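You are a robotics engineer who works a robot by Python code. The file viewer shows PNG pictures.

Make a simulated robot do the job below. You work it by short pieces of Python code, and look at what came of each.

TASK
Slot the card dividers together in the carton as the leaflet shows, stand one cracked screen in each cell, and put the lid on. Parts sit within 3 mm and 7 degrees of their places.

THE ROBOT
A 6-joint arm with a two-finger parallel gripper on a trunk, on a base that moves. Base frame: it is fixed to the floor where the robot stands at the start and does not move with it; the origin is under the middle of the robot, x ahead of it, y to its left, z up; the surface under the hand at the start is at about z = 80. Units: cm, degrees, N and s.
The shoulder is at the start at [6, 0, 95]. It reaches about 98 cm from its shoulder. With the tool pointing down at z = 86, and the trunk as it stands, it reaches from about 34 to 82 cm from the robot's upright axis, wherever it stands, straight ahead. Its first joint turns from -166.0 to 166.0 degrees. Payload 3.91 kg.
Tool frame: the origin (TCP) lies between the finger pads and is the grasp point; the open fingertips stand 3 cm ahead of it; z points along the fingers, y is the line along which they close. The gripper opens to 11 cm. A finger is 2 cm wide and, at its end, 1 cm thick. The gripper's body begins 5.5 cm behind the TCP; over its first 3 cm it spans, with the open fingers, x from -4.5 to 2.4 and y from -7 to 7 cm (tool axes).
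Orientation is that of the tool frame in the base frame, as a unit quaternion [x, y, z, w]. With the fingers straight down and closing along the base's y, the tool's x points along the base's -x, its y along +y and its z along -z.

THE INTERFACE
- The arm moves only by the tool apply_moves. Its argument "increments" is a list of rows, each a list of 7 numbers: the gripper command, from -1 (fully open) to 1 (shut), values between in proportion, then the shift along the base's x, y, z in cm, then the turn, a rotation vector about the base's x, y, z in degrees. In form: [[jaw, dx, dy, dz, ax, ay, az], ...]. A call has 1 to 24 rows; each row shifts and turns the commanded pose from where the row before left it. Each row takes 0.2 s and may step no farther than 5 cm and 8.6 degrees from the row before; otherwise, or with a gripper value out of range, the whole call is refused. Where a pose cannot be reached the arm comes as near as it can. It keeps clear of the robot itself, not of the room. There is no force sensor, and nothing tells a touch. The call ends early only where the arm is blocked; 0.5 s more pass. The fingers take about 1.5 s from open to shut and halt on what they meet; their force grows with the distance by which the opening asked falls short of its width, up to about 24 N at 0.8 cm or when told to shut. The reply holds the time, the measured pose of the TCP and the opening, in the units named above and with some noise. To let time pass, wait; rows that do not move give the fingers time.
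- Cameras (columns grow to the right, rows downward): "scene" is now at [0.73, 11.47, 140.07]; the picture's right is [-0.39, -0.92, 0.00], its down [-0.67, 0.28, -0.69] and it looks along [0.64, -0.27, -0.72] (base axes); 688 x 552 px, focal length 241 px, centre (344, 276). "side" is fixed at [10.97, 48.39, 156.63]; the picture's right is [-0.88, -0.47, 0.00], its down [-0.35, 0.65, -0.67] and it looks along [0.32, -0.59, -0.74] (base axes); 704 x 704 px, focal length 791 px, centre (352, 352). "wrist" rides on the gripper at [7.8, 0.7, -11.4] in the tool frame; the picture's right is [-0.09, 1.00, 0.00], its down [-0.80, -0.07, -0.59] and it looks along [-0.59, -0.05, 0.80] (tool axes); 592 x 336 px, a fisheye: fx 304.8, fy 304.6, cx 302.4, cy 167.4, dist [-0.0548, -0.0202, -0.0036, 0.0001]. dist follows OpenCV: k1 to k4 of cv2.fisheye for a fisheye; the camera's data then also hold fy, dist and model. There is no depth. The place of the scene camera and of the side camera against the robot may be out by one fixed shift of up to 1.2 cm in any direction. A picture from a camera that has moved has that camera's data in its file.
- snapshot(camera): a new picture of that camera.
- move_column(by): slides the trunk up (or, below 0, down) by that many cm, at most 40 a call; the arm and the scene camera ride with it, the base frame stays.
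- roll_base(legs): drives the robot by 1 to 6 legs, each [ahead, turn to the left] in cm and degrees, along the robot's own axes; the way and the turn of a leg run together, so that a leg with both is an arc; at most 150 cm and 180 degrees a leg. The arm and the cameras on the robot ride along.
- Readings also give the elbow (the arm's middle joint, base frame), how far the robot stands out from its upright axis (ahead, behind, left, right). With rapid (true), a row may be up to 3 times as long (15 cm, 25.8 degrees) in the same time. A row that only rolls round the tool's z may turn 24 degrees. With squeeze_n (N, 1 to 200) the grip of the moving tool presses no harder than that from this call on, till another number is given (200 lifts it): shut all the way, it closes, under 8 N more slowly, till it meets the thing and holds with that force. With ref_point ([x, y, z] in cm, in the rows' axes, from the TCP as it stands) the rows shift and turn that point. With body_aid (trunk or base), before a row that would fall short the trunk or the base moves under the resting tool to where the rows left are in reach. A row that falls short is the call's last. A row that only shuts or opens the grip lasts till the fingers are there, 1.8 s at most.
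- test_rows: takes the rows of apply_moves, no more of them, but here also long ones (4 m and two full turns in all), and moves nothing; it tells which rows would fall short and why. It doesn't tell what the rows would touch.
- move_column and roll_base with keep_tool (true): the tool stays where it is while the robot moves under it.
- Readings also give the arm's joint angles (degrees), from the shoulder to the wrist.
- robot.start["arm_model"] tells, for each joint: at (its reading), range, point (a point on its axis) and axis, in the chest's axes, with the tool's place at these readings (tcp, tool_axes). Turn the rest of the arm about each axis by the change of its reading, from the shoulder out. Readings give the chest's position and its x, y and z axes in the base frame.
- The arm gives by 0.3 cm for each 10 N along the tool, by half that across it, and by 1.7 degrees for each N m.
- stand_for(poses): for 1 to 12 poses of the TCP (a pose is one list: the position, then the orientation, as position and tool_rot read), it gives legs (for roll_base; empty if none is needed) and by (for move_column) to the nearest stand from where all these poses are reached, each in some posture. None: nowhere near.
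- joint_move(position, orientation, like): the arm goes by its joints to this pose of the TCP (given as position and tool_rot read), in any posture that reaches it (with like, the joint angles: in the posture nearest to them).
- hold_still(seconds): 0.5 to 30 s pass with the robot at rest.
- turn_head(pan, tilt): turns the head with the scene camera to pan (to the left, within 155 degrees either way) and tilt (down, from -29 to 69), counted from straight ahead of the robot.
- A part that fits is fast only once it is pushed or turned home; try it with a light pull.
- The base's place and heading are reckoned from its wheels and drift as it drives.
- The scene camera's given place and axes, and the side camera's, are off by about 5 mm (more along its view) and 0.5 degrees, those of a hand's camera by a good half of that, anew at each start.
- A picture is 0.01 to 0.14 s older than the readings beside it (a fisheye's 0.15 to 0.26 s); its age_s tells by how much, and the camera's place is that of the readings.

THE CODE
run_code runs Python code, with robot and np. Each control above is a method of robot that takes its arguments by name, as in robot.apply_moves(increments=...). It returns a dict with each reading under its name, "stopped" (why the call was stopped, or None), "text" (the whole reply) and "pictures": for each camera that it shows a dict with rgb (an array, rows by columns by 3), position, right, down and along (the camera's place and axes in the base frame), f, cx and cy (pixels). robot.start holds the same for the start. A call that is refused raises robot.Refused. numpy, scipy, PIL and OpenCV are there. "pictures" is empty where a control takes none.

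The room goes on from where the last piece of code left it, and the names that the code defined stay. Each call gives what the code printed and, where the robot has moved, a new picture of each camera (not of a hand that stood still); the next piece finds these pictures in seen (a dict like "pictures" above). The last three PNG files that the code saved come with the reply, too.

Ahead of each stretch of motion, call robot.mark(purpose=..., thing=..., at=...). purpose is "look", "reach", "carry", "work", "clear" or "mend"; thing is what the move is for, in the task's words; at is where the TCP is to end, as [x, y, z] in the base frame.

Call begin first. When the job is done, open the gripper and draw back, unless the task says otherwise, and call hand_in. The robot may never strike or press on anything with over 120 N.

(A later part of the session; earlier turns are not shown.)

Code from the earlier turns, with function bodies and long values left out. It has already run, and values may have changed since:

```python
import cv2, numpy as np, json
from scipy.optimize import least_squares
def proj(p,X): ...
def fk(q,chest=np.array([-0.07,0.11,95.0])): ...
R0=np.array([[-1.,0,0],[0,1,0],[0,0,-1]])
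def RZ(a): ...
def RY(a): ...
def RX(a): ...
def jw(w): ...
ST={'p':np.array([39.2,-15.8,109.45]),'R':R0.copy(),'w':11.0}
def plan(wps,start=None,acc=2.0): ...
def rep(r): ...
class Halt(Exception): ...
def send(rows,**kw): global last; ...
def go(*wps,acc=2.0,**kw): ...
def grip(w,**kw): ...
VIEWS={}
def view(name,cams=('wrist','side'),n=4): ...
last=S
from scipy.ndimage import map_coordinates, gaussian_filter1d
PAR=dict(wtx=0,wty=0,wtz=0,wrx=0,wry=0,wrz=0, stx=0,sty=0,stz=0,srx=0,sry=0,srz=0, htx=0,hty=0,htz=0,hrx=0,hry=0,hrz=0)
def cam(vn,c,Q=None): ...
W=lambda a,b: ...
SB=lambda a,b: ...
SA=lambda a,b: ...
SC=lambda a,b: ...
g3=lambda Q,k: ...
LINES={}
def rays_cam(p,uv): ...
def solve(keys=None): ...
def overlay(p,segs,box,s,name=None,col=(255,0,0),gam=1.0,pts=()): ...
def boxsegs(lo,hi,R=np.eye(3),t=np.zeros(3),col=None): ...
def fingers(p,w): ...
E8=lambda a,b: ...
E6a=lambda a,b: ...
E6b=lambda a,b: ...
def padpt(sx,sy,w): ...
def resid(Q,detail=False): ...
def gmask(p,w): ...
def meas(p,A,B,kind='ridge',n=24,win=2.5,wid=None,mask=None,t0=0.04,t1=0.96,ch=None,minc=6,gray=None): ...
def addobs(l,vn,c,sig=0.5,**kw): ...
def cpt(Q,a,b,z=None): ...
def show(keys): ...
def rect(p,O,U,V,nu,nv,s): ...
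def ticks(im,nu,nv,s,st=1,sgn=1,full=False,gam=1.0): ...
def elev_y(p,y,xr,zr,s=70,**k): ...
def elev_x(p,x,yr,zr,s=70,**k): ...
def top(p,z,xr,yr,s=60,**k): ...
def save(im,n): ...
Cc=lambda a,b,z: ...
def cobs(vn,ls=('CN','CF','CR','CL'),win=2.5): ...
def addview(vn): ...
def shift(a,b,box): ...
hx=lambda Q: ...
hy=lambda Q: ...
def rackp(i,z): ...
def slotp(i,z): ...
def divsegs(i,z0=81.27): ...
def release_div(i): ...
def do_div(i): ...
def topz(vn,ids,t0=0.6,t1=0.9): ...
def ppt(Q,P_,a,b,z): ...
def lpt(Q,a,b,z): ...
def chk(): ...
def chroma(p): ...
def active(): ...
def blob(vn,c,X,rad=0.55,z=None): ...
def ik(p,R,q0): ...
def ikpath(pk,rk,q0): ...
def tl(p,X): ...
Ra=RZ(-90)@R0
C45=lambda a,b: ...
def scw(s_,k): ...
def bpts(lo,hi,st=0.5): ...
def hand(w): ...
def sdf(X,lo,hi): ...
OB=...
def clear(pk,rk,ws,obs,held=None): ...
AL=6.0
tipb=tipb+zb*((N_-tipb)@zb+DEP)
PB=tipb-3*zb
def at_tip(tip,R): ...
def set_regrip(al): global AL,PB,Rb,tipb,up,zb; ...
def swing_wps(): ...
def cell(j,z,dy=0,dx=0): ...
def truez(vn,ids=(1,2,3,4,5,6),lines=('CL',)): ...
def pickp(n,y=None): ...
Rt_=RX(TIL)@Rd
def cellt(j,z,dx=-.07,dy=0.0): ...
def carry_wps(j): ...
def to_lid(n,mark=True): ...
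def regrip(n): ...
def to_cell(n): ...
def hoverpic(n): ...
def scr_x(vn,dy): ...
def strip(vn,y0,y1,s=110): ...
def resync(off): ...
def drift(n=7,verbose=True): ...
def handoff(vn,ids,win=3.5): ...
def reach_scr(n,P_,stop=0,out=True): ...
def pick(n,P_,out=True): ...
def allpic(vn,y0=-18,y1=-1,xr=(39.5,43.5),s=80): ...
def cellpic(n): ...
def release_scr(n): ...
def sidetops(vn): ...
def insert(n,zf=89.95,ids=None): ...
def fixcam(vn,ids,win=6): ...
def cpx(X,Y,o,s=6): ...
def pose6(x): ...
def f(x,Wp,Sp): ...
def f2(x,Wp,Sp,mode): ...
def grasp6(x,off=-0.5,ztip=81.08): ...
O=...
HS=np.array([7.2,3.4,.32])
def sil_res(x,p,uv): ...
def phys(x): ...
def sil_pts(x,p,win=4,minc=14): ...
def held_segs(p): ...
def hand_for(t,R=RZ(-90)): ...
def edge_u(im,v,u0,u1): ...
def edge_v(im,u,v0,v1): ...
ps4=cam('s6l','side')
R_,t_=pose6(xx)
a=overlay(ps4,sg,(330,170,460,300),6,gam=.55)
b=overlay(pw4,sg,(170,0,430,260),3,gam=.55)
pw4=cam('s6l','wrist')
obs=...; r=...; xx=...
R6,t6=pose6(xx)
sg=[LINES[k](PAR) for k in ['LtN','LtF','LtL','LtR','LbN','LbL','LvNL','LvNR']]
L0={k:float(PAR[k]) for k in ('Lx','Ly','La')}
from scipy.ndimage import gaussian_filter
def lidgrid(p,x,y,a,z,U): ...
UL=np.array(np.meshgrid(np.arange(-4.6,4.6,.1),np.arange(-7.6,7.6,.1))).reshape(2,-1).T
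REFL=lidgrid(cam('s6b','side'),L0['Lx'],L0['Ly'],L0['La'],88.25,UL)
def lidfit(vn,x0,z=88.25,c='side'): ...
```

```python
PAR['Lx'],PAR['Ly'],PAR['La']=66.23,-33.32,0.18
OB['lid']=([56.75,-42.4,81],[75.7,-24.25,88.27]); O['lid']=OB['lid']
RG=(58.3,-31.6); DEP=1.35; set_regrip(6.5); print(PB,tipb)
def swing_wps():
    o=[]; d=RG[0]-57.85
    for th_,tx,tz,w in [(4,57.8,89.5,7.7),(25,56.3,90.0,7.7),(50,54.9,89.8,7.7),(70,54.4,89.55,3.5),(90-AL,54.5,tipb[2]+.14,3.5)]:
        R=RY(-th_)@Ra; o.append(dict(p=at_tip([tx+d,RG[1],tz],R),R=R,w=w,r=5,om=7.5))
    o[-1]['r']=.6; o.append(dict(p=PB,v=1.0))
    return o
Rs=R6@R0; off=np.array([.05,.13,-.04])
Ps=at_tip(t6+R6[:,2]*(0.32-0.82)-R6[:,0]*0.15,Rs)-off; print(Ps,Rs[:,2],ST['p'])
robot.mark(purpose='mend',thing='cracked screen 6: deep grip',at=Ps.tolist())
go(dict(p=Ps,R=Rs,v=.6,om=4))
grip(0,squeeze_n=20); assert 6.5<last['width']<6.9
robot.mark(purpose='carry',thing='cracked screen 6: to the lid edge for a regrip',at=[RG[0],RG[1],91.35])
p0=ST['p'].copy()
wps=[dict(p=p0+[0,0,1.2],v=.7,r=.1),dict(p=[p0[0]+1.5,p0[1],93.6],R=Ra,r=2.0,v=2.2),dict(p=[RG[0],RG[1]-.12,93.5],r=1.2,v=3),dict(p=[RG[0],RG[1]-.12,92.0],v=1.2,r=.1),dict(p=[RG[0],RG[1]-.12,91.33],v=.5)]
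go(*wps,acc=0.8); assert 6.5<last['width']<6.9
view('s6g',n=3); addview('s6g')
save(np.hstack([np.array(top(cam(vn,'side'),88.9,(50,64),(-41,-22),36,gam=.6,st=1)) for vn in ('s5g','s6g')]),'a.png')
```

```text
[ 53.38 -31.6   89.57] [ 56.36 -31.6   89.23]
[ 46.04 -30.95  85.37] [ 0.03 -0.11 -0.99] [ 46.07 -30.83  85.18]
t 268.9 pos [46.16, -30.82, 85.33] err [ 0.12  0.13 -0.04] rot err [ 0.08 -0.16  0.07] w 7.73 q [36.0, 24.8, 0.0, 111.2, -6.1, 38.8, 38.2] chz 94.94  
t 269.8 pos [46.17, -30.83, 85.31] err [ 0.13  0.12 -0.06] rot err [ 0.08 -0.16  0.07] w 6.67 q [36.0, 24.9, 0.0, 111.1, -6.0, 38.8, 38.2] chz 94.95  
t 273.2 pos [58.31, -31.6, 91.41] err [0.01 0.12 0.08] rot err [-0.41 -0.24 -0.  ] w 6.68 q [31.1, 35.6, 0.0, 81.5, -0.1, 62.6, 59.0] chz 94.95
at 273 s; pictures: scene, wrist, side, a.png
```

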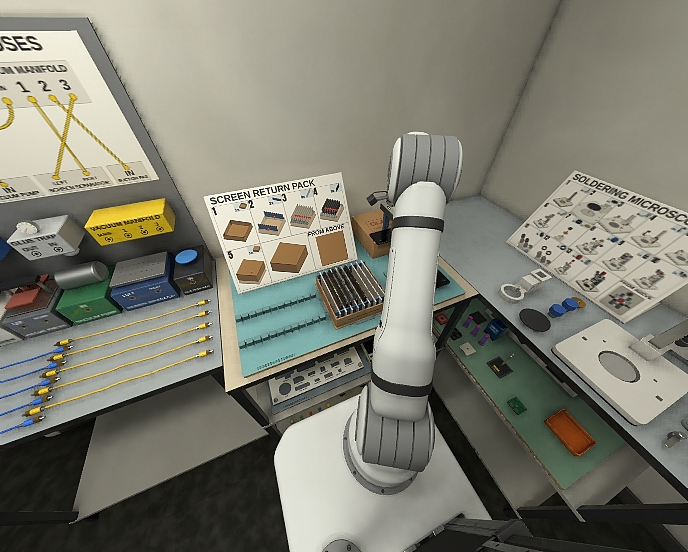

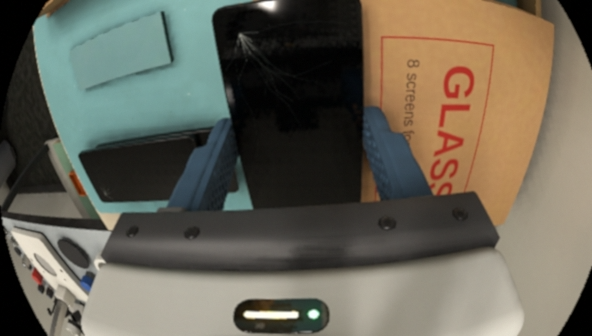

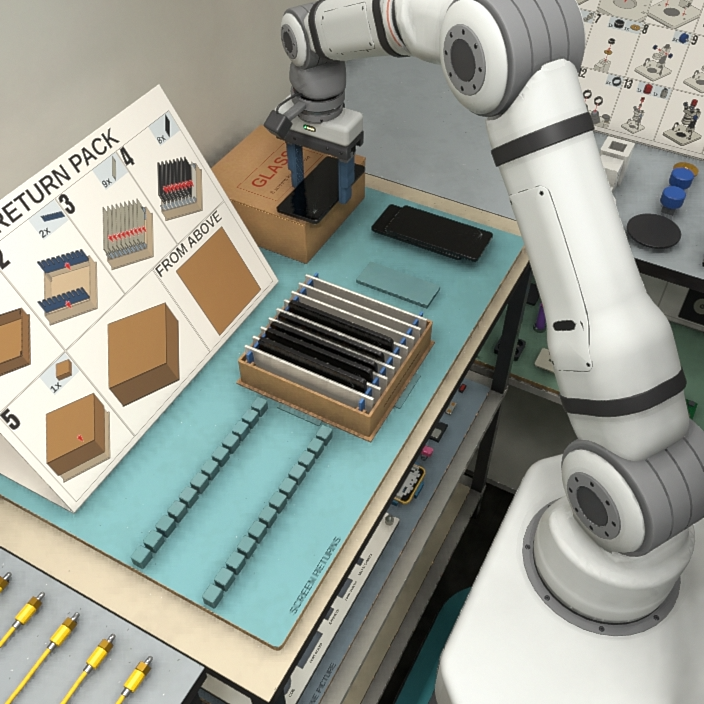

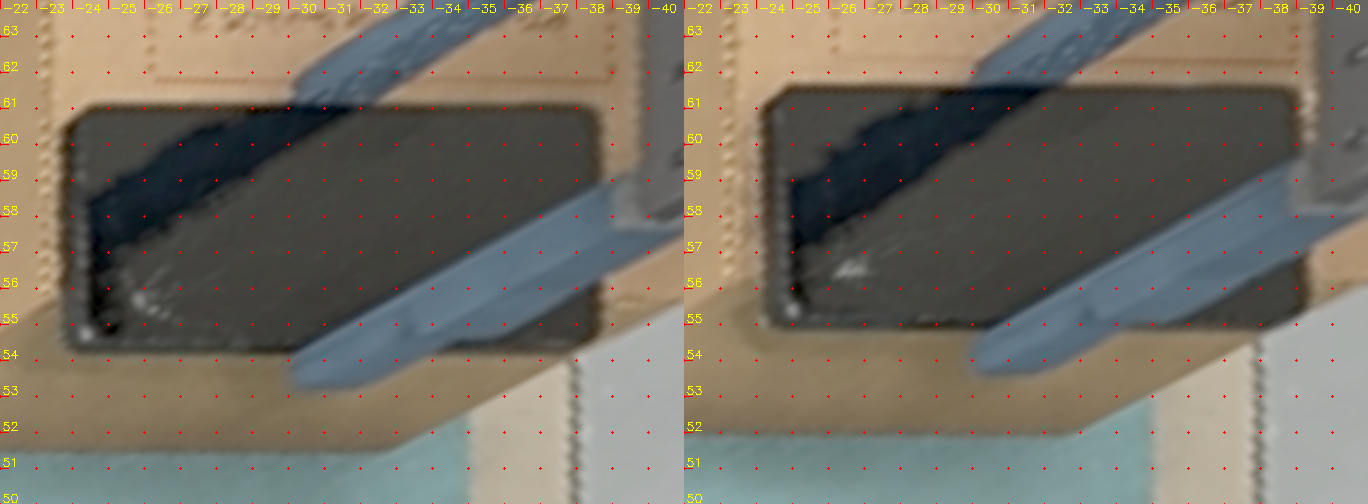

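```python
rows,e,pk,rk=plan(swing_wps()); ws=[5.5*(1-r_[0]) for r_ in rows]; ws=[7.7]+ws
print(clear(pk,rk,ws,{'lid':OB['lid'],'scr':([RG[0]-3.4,-39,88.3],[RG[0]+3.4,-24.4,88.94]),'pileB':([35,-41.3,81],[51.7,-34.45,83.0]),'carton':([34.6,-18.5,81],[52.8,-1.05,88.1]),'table':OB['table']}))
grip(7.7)
robot.mark(purpose='reach',thing='cracked screen 6: regrip by its long edge',at=PB.tolist())
go(*swing_wps())
view('s6h',n=3); addview('s6h')
save(np.hstack([np.array(top(cam(vn,'side'),88.9,(50,64),(-41,-22),36,gam=.6,st=1)) for vn in ('s5h','s6h')]),'a.png')
```

```text
{('fing', 'lid'): (0.06, 0), ('fing', 'scr'): (0.41, 1)}
t 274.0 pos [58.16, -31.64, 91.34] err [-0.14  0.08  0.01] rot err [-0.41 -0.24 -0.  ] w 7.71 q [31.1, 35.5, 0.0, 81.6, -0.1, 62.5, 59.0] chz 94.95  
t 277.4 pos [53.48, -31.51, 89.61] err [0.1  0.09 0.04] rot err [-0.36  0.04 -0.21] w 3.69 q [49.2, 34.6, 0.0, 126.5, 127.9, 71.3, -75.4] chz 94.94
at 277 s; pictures: scene, wrist, side, a.png
```

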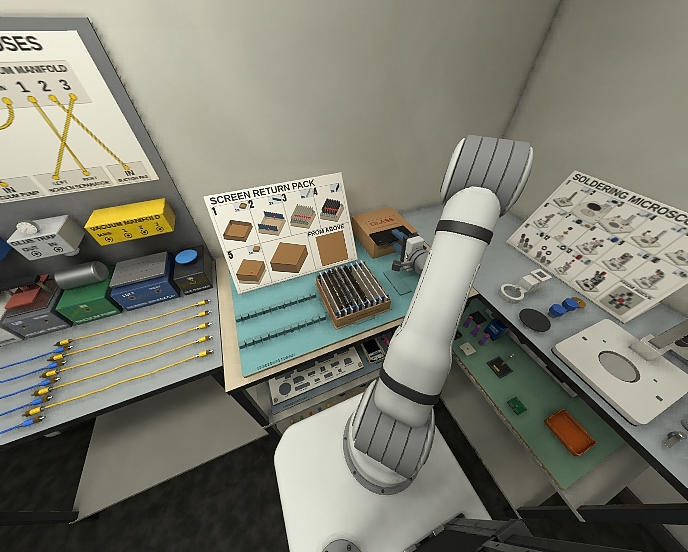

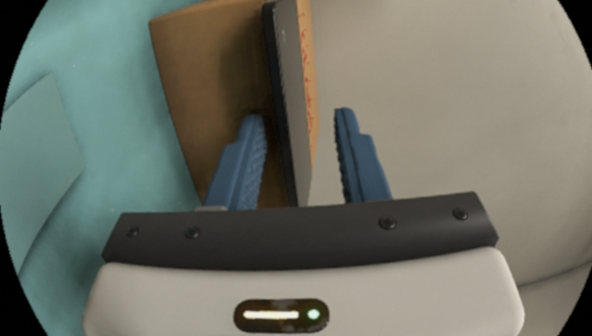

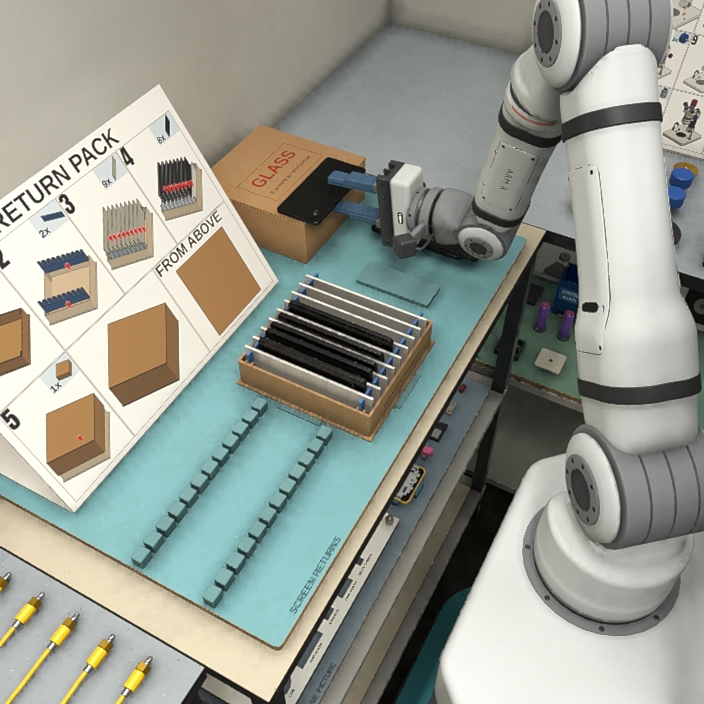

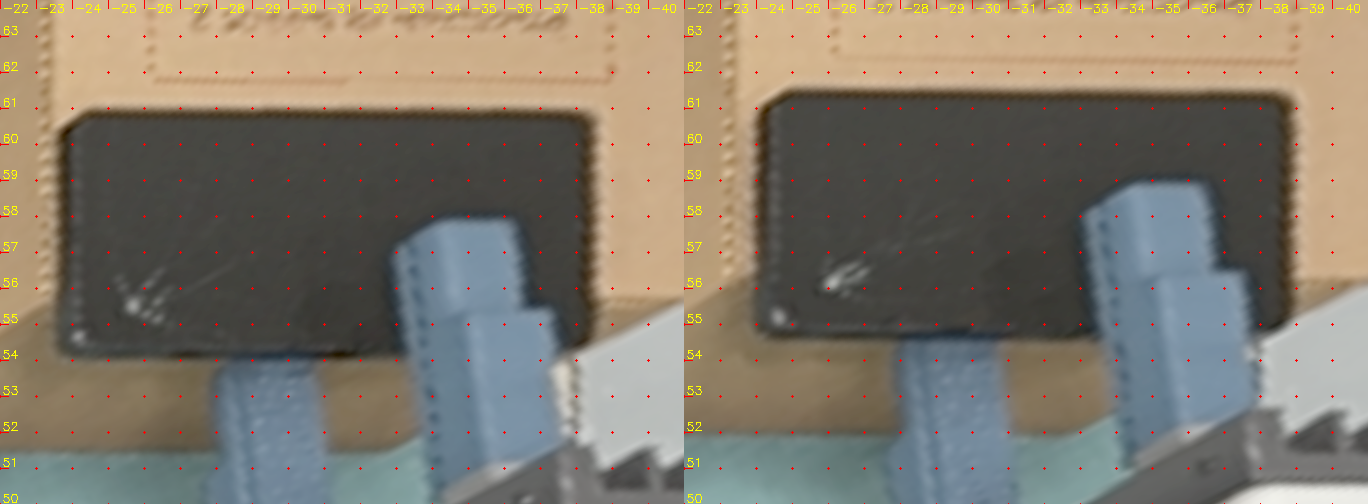

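```python
DZ=-0.35
def carry_wps(j): return [dict(p=PB+[-0.1,0,1.0],v=.8,r=.1),dict(p=PB+[-0.6,0,5.0],v=2.2,r=3.0),dict(p=cellt(j,100.2+DZ),R=Rt_,r=2.0,om=7.5),dict(p=cellt(j,96.0+DZ),v=1.8)]
def to_cell(n):
    robot.mark(purpose='carry',thing='cracked screen %d'%n,at=cellt(n,90.1+DZ).tolist())
    rows,_,_,_=plan(carry_wps(n),acc=1.0); print(len(rows)); send(rows); assert 0.45<last['width']<0.8
    view('s%dj'%n,n=3); addview('s%dj'%n)
print(len(plan(carry_wps(6),acc=1.0)[0]))
grip(0,squeeze_n=22); assert 0.45<last['width']<0.8
to_cell(6)
save(hoverpic(6),'b.png'); print(handoff('s6j',[1,2,6,7,8,9],win=6), handoff('s6j',[1,2],win=6)); save(allpic('s6j'),'a.png')
```

```text
23
t 278.3 pos [53.48, -31.51, 89.58] err [0.1  0.09 0.01] rot err [ 0.03 -0.14 -0.4 ] w 0.56 q [49.2, 34.8, 0.0, 126.4, 127.9, 71.6, -75.0] chz 94.94  
23
t 283.4 pos [43.64, -12.56, 95.61] err [ 0.    0.21 -0.04] rot err [0.15 0.11 0.13] w 0.56 q [19.4, 5.4, 0.0, 120.0, 2.2, 55.4, -20.8] chz 94.95  
(array([ 0.21, -0.07]), 7) (array([0.25, 0.06]), 3)
at 283 s; pictures: scene, wrist, side, b.png, a.png
```

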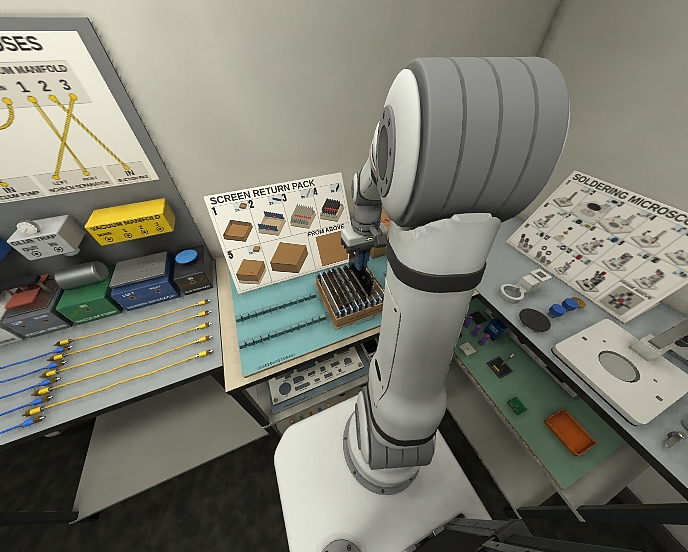

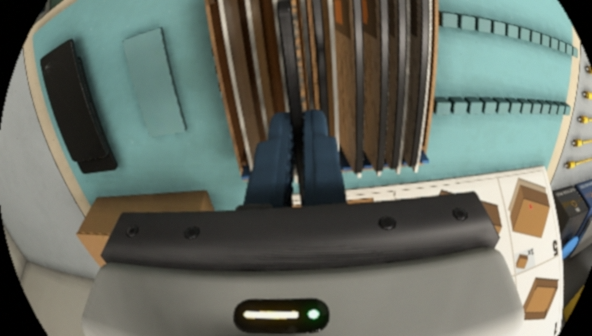

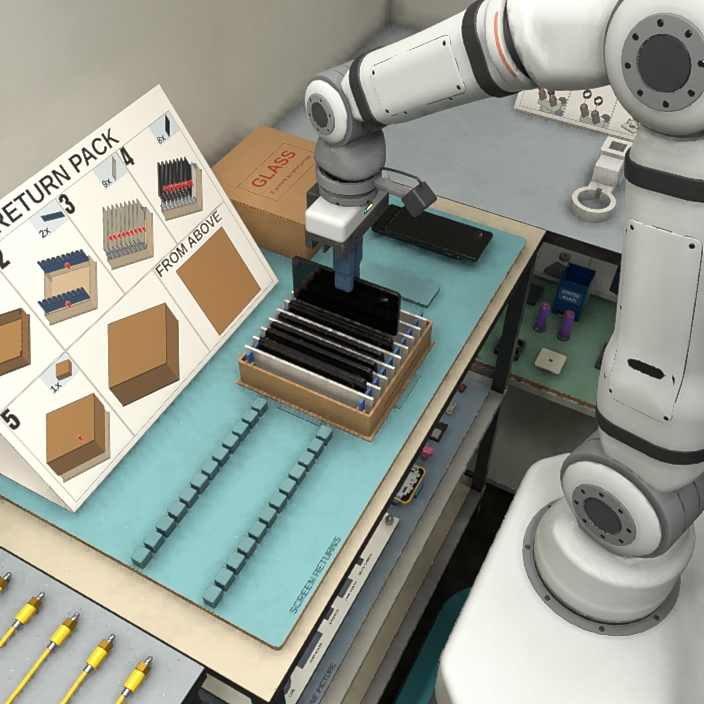

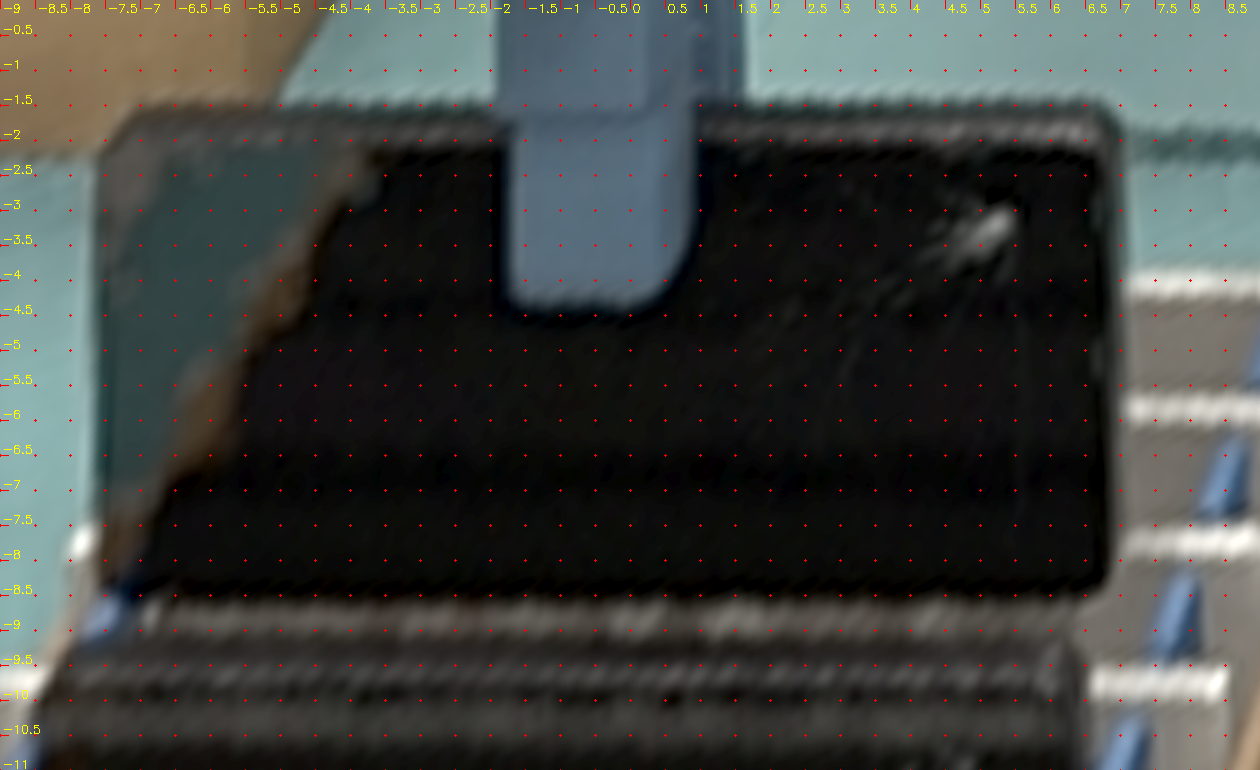

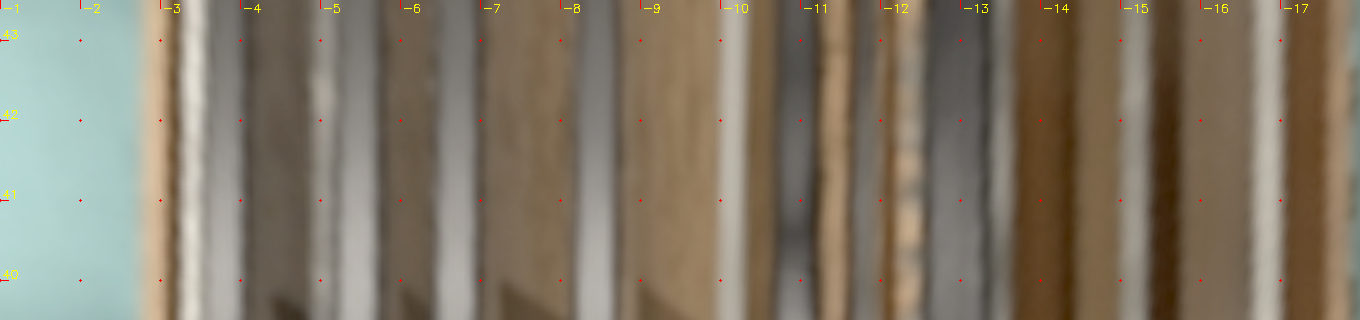

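```python
def insert(n,zf,ids,bot=-0.12):
    vn='s%dj'%n; o=fixcam(vn,ids); xc,det=scr_x(vn,0); xc=det[0][0]-7.2
    ex=xc-(43.68+(6.3-1.8*(n-1))*0.002); print('screen centre',round(xc,2),det,'ex',round(ex,2))
    assert abs(ex)<0.7 and abs(o[0])<0.35 and abs(o[1])<0.3 and det[0][1]<0.1 and abs(det[0][0]-det[1][0]-14.35)<0.35
    dx=-.07-ex; dy=-0.7*o[0]+bot
    go(dict(p=cellt(n,95.7+DZ,dx,dy),v=0.5,r=.1),dict(p=cellt(n,95.0+DZ,dx,dy),v=0.7,r=.1),dict(p=cellt(n,91.6+DZ,dx,dy),v=1.5,r=.1),dict(p=cellt(n,zf,dx,dy),v=0.6))
    vn='s%dk'%n; view(vn,n=3); addview(vn); o=fixcam(vn,ids)
    assert o[1]<0.45
insert(6,89.78,[1,2,6,7,8,9])
save(cellpic(6),'a.png'); save(sidetops('s6k'),'b.png')
```

```text
s6j off [ 0.21 -0.07] 7
screen centre 43.98 [(51.18, 0.01, 12), (36.92, 0.1, 9)] ex 0.31
t 285.5 pos [43.15, -12.72, 89.74] err [-0.18  0.32 -0.04] rot err [0.15 0.11 0.13] w 0.56 q [20.0, 10.3, 0.0, 124.6, 2.5, 45.9, -21.8] chz 94.94  
s6k off [ 0.11 -0.05] 3
at 286 s; pictures: scene, wrist, side, a.png, b.png
```

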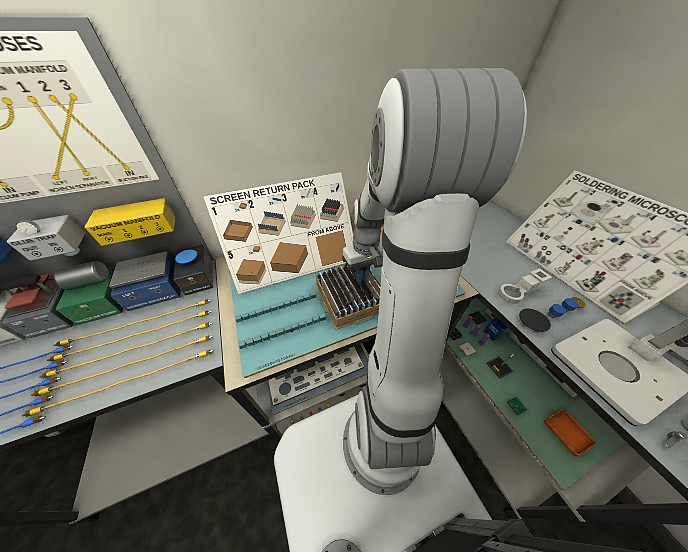

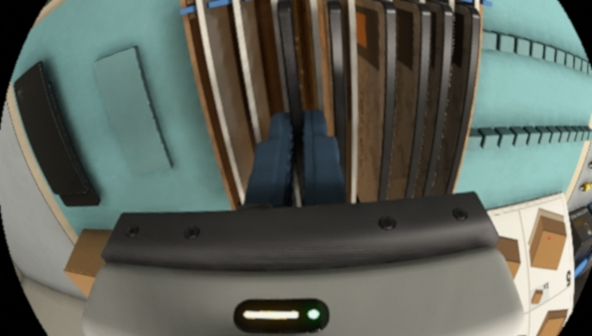

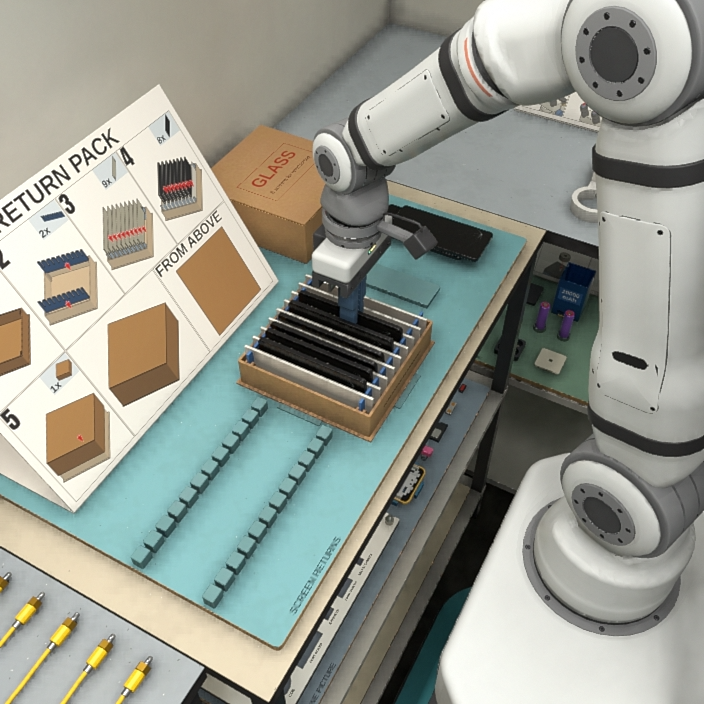

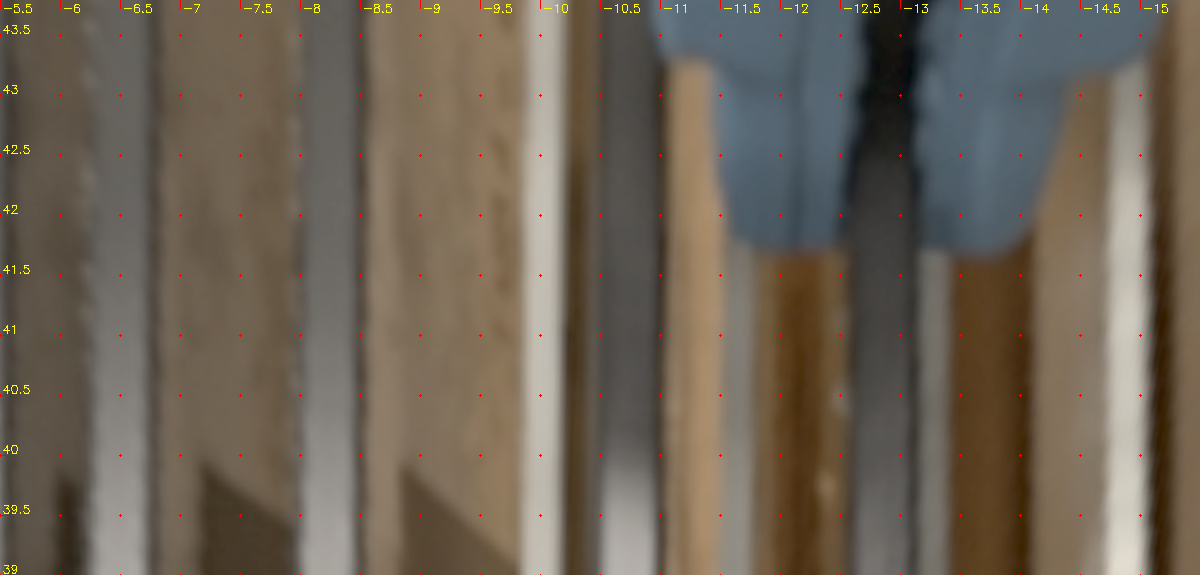

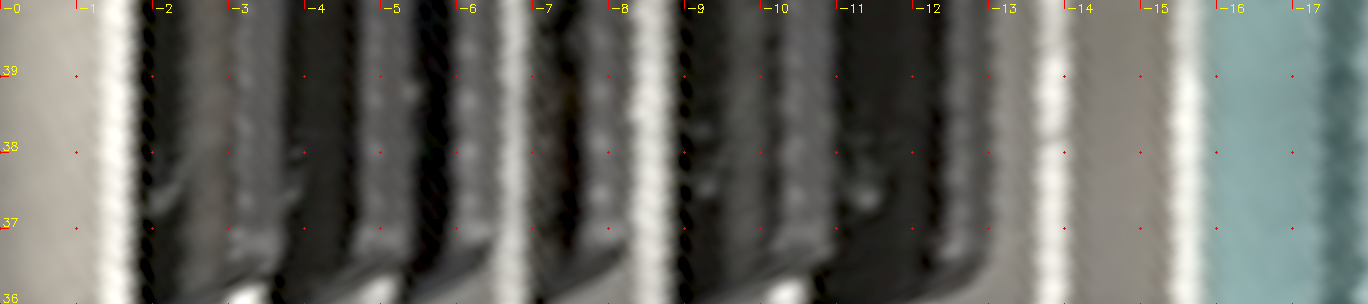

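```python
robot.mark(purpose='clear',thing='cracked screen 6',at=(ST['p']+[0,0,2]).tolist())
grip(0.95)
view('s6r',n=3); addview('s6r'); fixcam('s6r',[1,2,6,7,8,9])
y=cell(6,0)[1]; save(top(cam('s6r','wrist'),88.05,(39,43.8),(y-3,min(y+7,-1.5)),120,gam=.6,st=.5),'a.png')
save(np.hstack([np.array(top(cam(vn,'side'),82.98,(33,53),(-44,-30),45,gam=.6,st=1)) for vn in ('s6y','s6r')]),'b.png')
```

```text
t 286.2 pos [43.16, -12.72, 89.72] err [-0.17  0.32 -0.06] rot err [0.15 0.11 0.13] w 0.92 q [19.9, 10.3, 0.0, 124.6, 2.5, 45.9, -21.8] chz 94.95  
s6r off [ 0.18 -0.07] 3
at 286 s; pictures: scene, wrist, side, a.png, b.png
```

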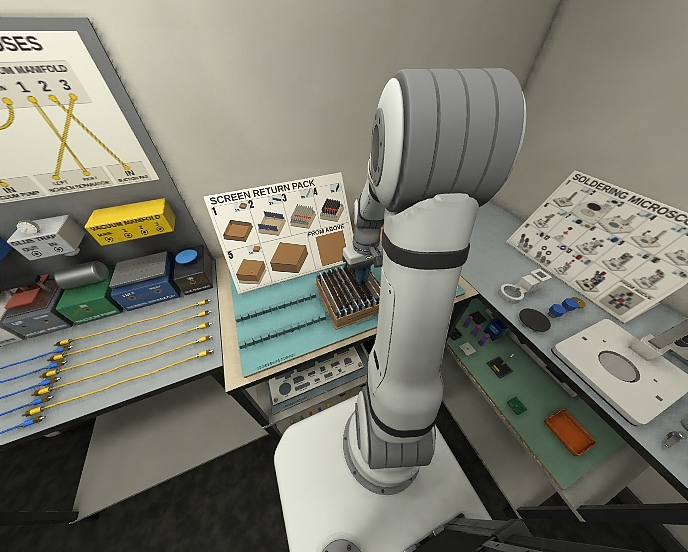

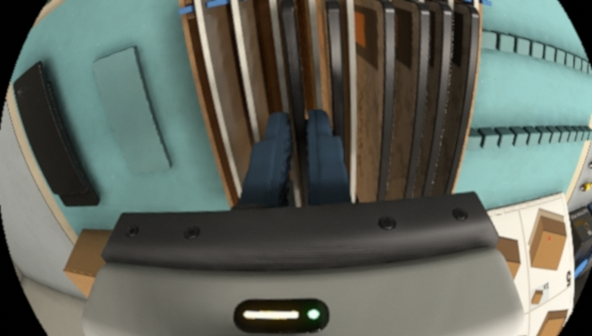

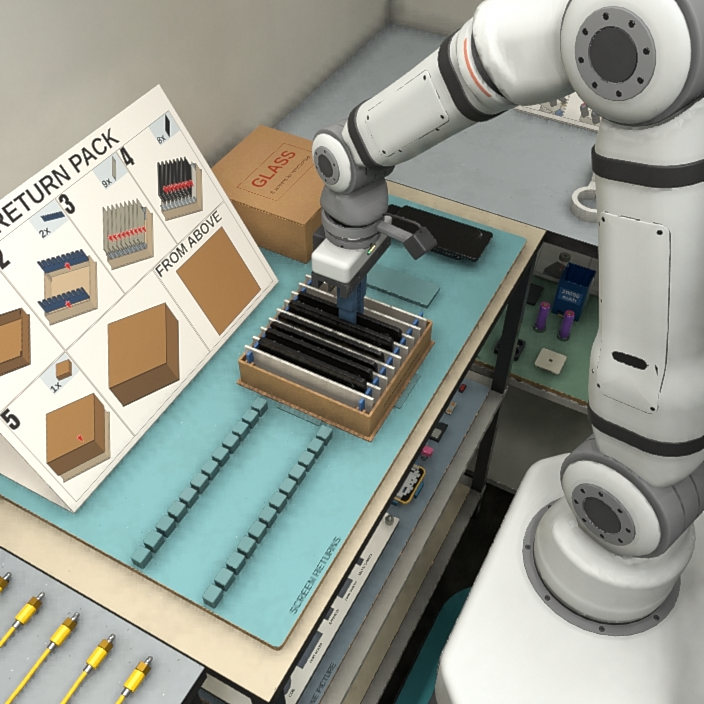

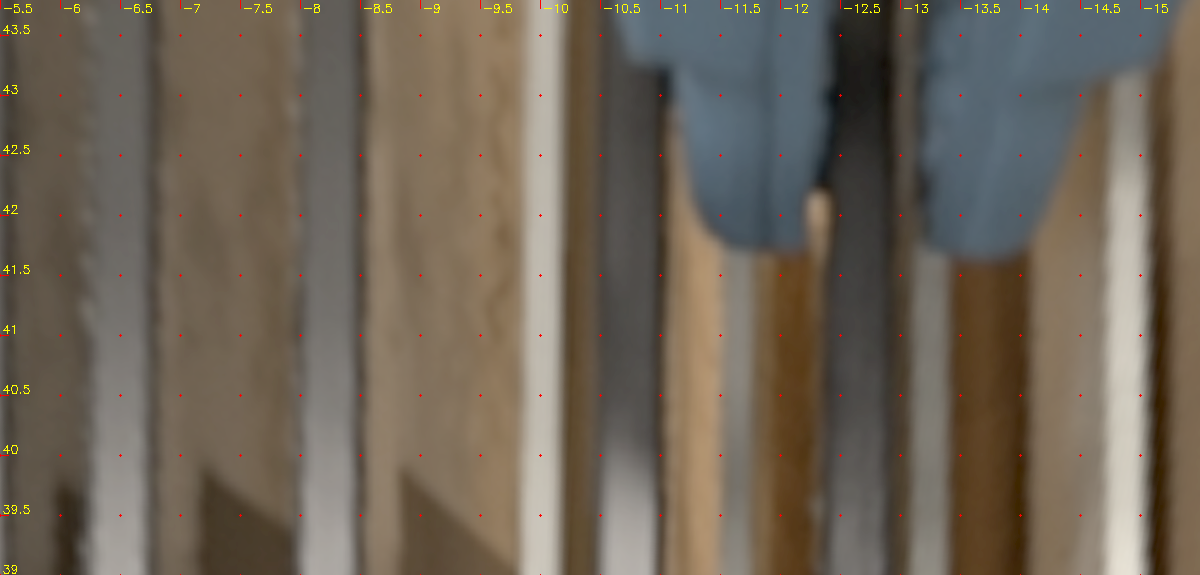

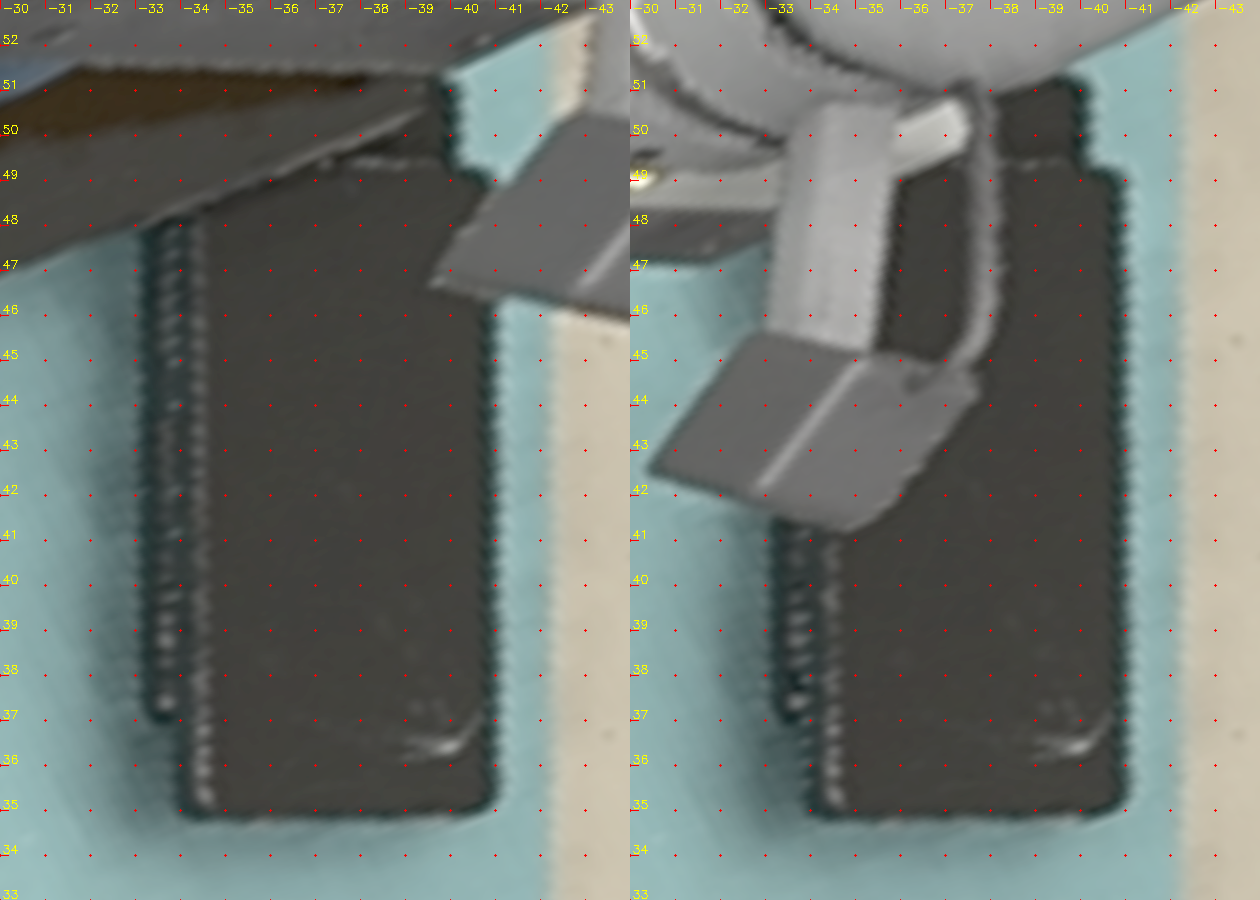

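```python
P_=np.array([42.2,-37.98,85.37])
reach_scr(7,P_,out=True); view('s7a',n=3); addview('s7a')
ims=[]
for vn,yy,zt in [('s2a',-25.95,83.615),('s6a',-37.88,83.615),('s7a',-37.88,82.98)]:
    c=VIEWS[vn]['cmd']['p']
    ims.append(np.array(elev_y(cam(vn,'side'),yy+3.9+1.1,(c[0]-2,c[0]+2),(zt-2,zt+4),90,gam=.6,st=.5)))
save(np.hstack(ims),'b.png'); save(sidetops('s7a'),'a.png')
```

```text
t 289.6 pos [42.17, -37.81, 85.38] err [-0.03  0.17  0.01] rot err [-0.   -0.23  0.24] w 7.76 q [46.3, 28.7, 0.0, 104.1, 0.2, 47.1, -46.5] chz 94.95
at 290 s; pictures: scene, wrist, side, b.png, a.png
```

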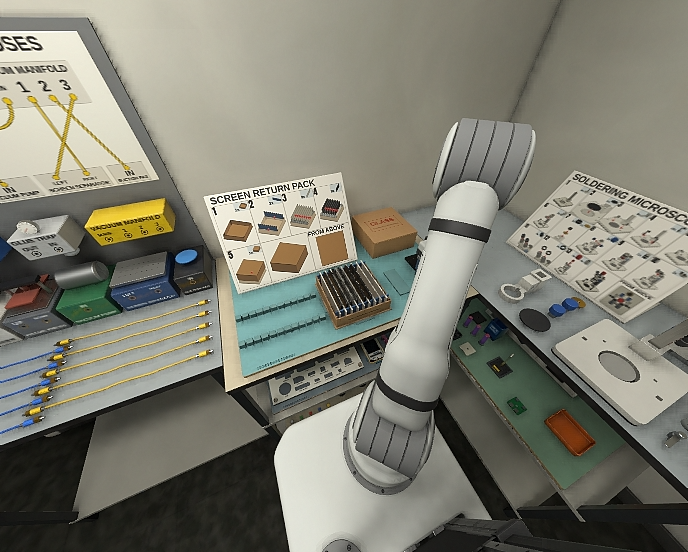

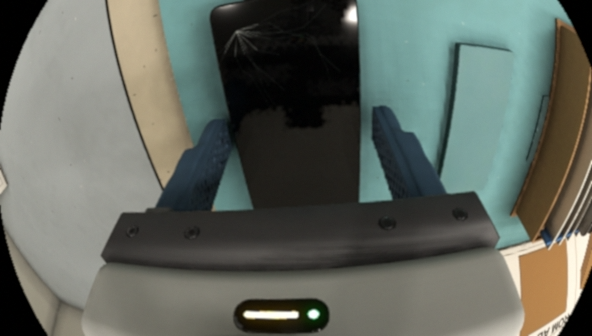

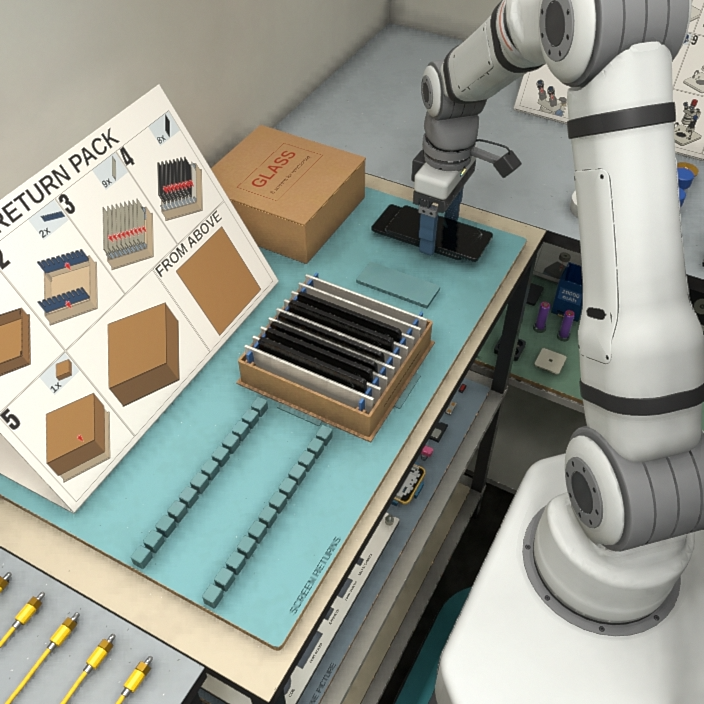

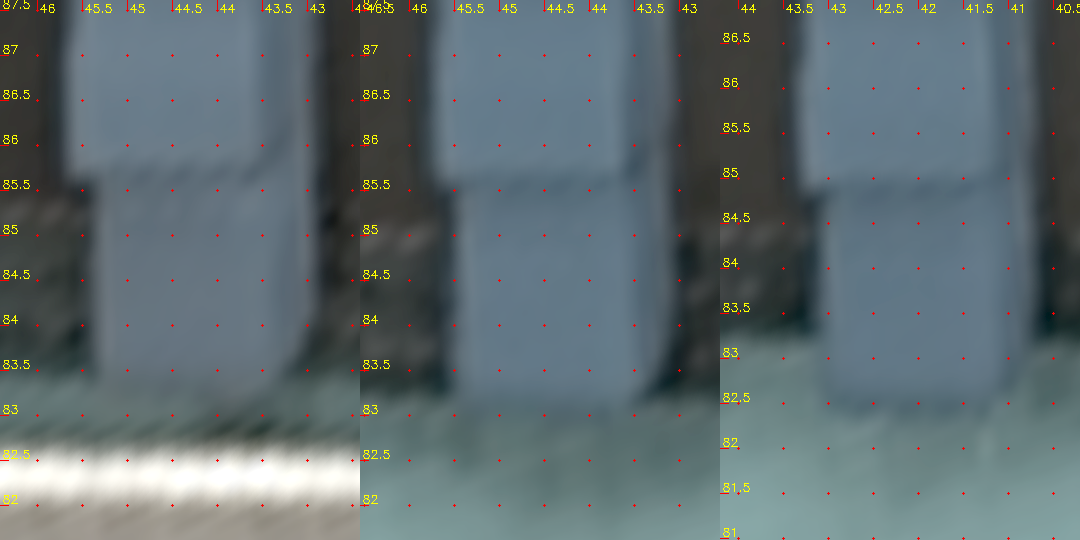

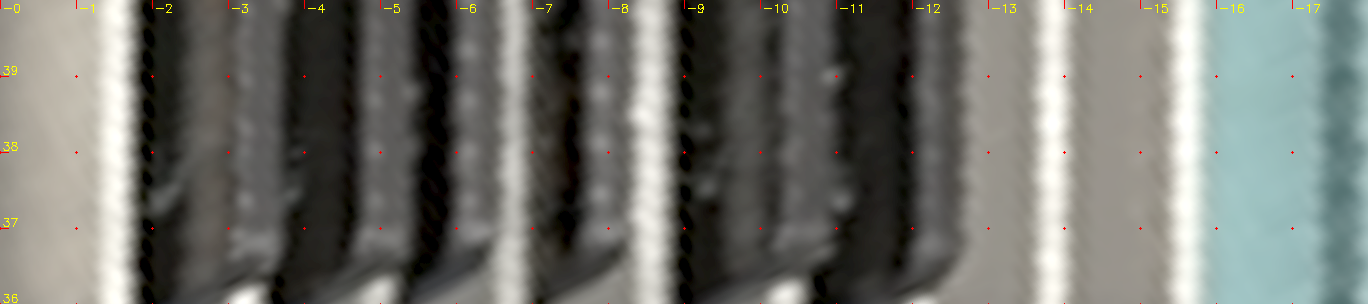

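```python
grip(0,squeeze_n=20); assert 6.5<last['width']<6.9
robot.mark(purpose='carry',thing='cracked screen 7: to the lid edge for a regrip',at=[RG[0],RG[1],91.4])
go(dict(p=ST['p']+[0,0,1.8],v=.8),acc=.8)
view('s7b',n=3); addview('s7b')
save(elev_y(cam('s7b','side'),-34.4,(33,54),(80,88),60,gam=.55,st=1),'a.png')
```

```text
t 290.5 pos [42.19, -37.81, 85.37] err [-0.01  0.17  0.  ] rot err [-0.   -0.11  0.24] w 6.68 q [46.3, 28.8, 0.0, 104.1, 0.2, 47.1, -46.4] chz 94.95  
t 291.5 pos [42.08, -37.85, 87.09] err [-0.12  0.13 -0.08] rot err [-0.   -0.11  0.24] w 6.68 q [46.3, 27.3, 0.0, 103.1, 0.2, 49.5, -46.5] chz 94.94
at 292 s; pictures: scene, wrist, side, a.png
```

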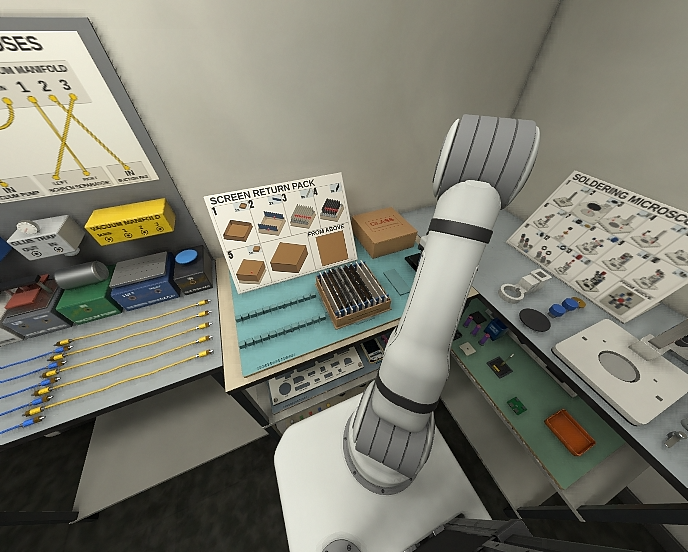

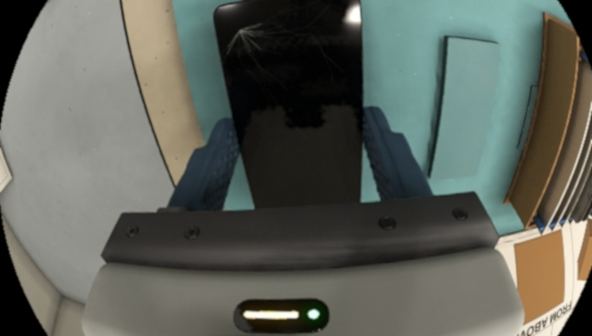

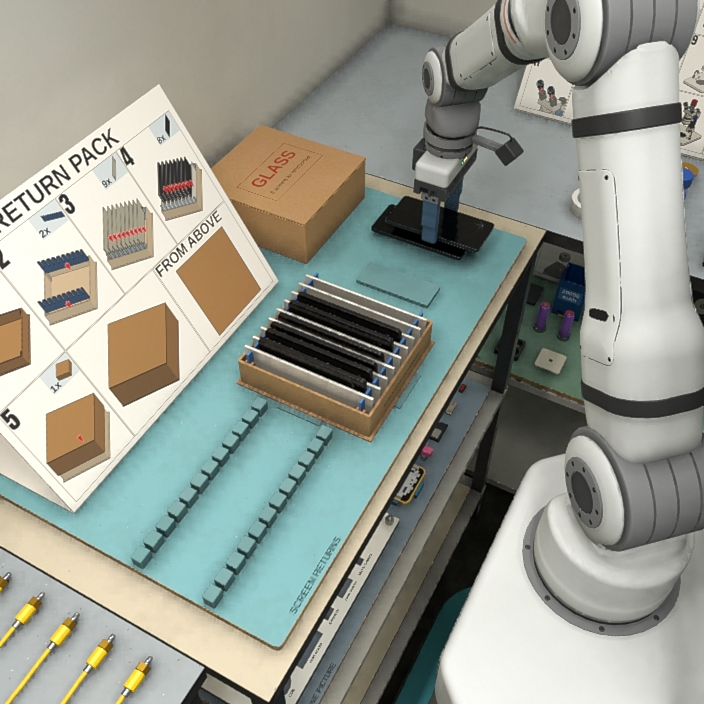

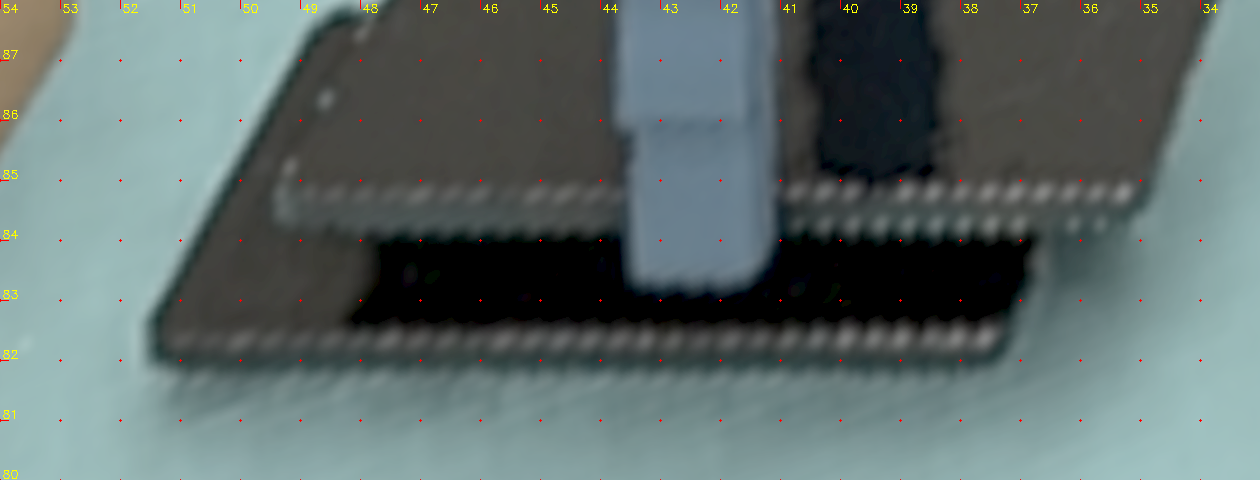

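```python
def to_lid(n,zl=91.36,first=None):
    p0=ST['p'].copy(); w=first or []
    go(*w,dict(p=[p0[0],p0[1],93.6],r=2.0,v=2.2),dict(p=[RG[0],RG[1],93.5],R=Ra,r=1.2,om=7.5),dict(p=[RG[0],RG[1],92.0],v=1.2,r=.1),dict(p=[RG[0],RG[1],zl],v=.5),acc=0.8)
    assert 6.5<last['width']<6.9
    view('s%dg'%n,n=2); addview('s%dg'%n)
def regrip(n):
    grip(7.7)
    robot.mark(purpose='reach',thing='cracked screen %d: regrip by its long edge'%n,at=PB.tolist())
    go(*swing_wps())
    view('s%dh'%n,n=2); addview('s%dh'%n)
to_lid(7); regrip(7)
save(np.hstack([np.array(top(cam(vn,'side'),88.9,(50,64),(-41,-22),36,gam=.6,st=1)) for vn in ('s6h','s7h')]),'a.png')
```

```text
t 296.2 pos [58.28, -31.38, 91.34] err [-0.02  0.22 -0.02] rot err [-0.16 -0.16  0.24] w 6.68 q [31.0, 35.5, 0.0, 81.7, 0.0, 62.7, 58.8] chz 94.95  
t 296.9 pos [58.39, -31.37, 91.45] err [0.09 0.23 0.09] rot err [-0.16 -0.16  0.24] w 7.67 q [31.0, 35.4, 0.0, 81.6, 0.0, 62.8, 58.9] chz 94.95  
t 300.7 pos [53.31, -31.27, 89.61] err [-0.07  0.33  0.04] rot err [-0.12  0.15 -0.11] w 4.04 q [49.2, 34.8, 0.0, 126.4, 127.6, 71.4, -75.2] chz 94.94
at 301 s; pictures: scene, wrist, side, a.png
```

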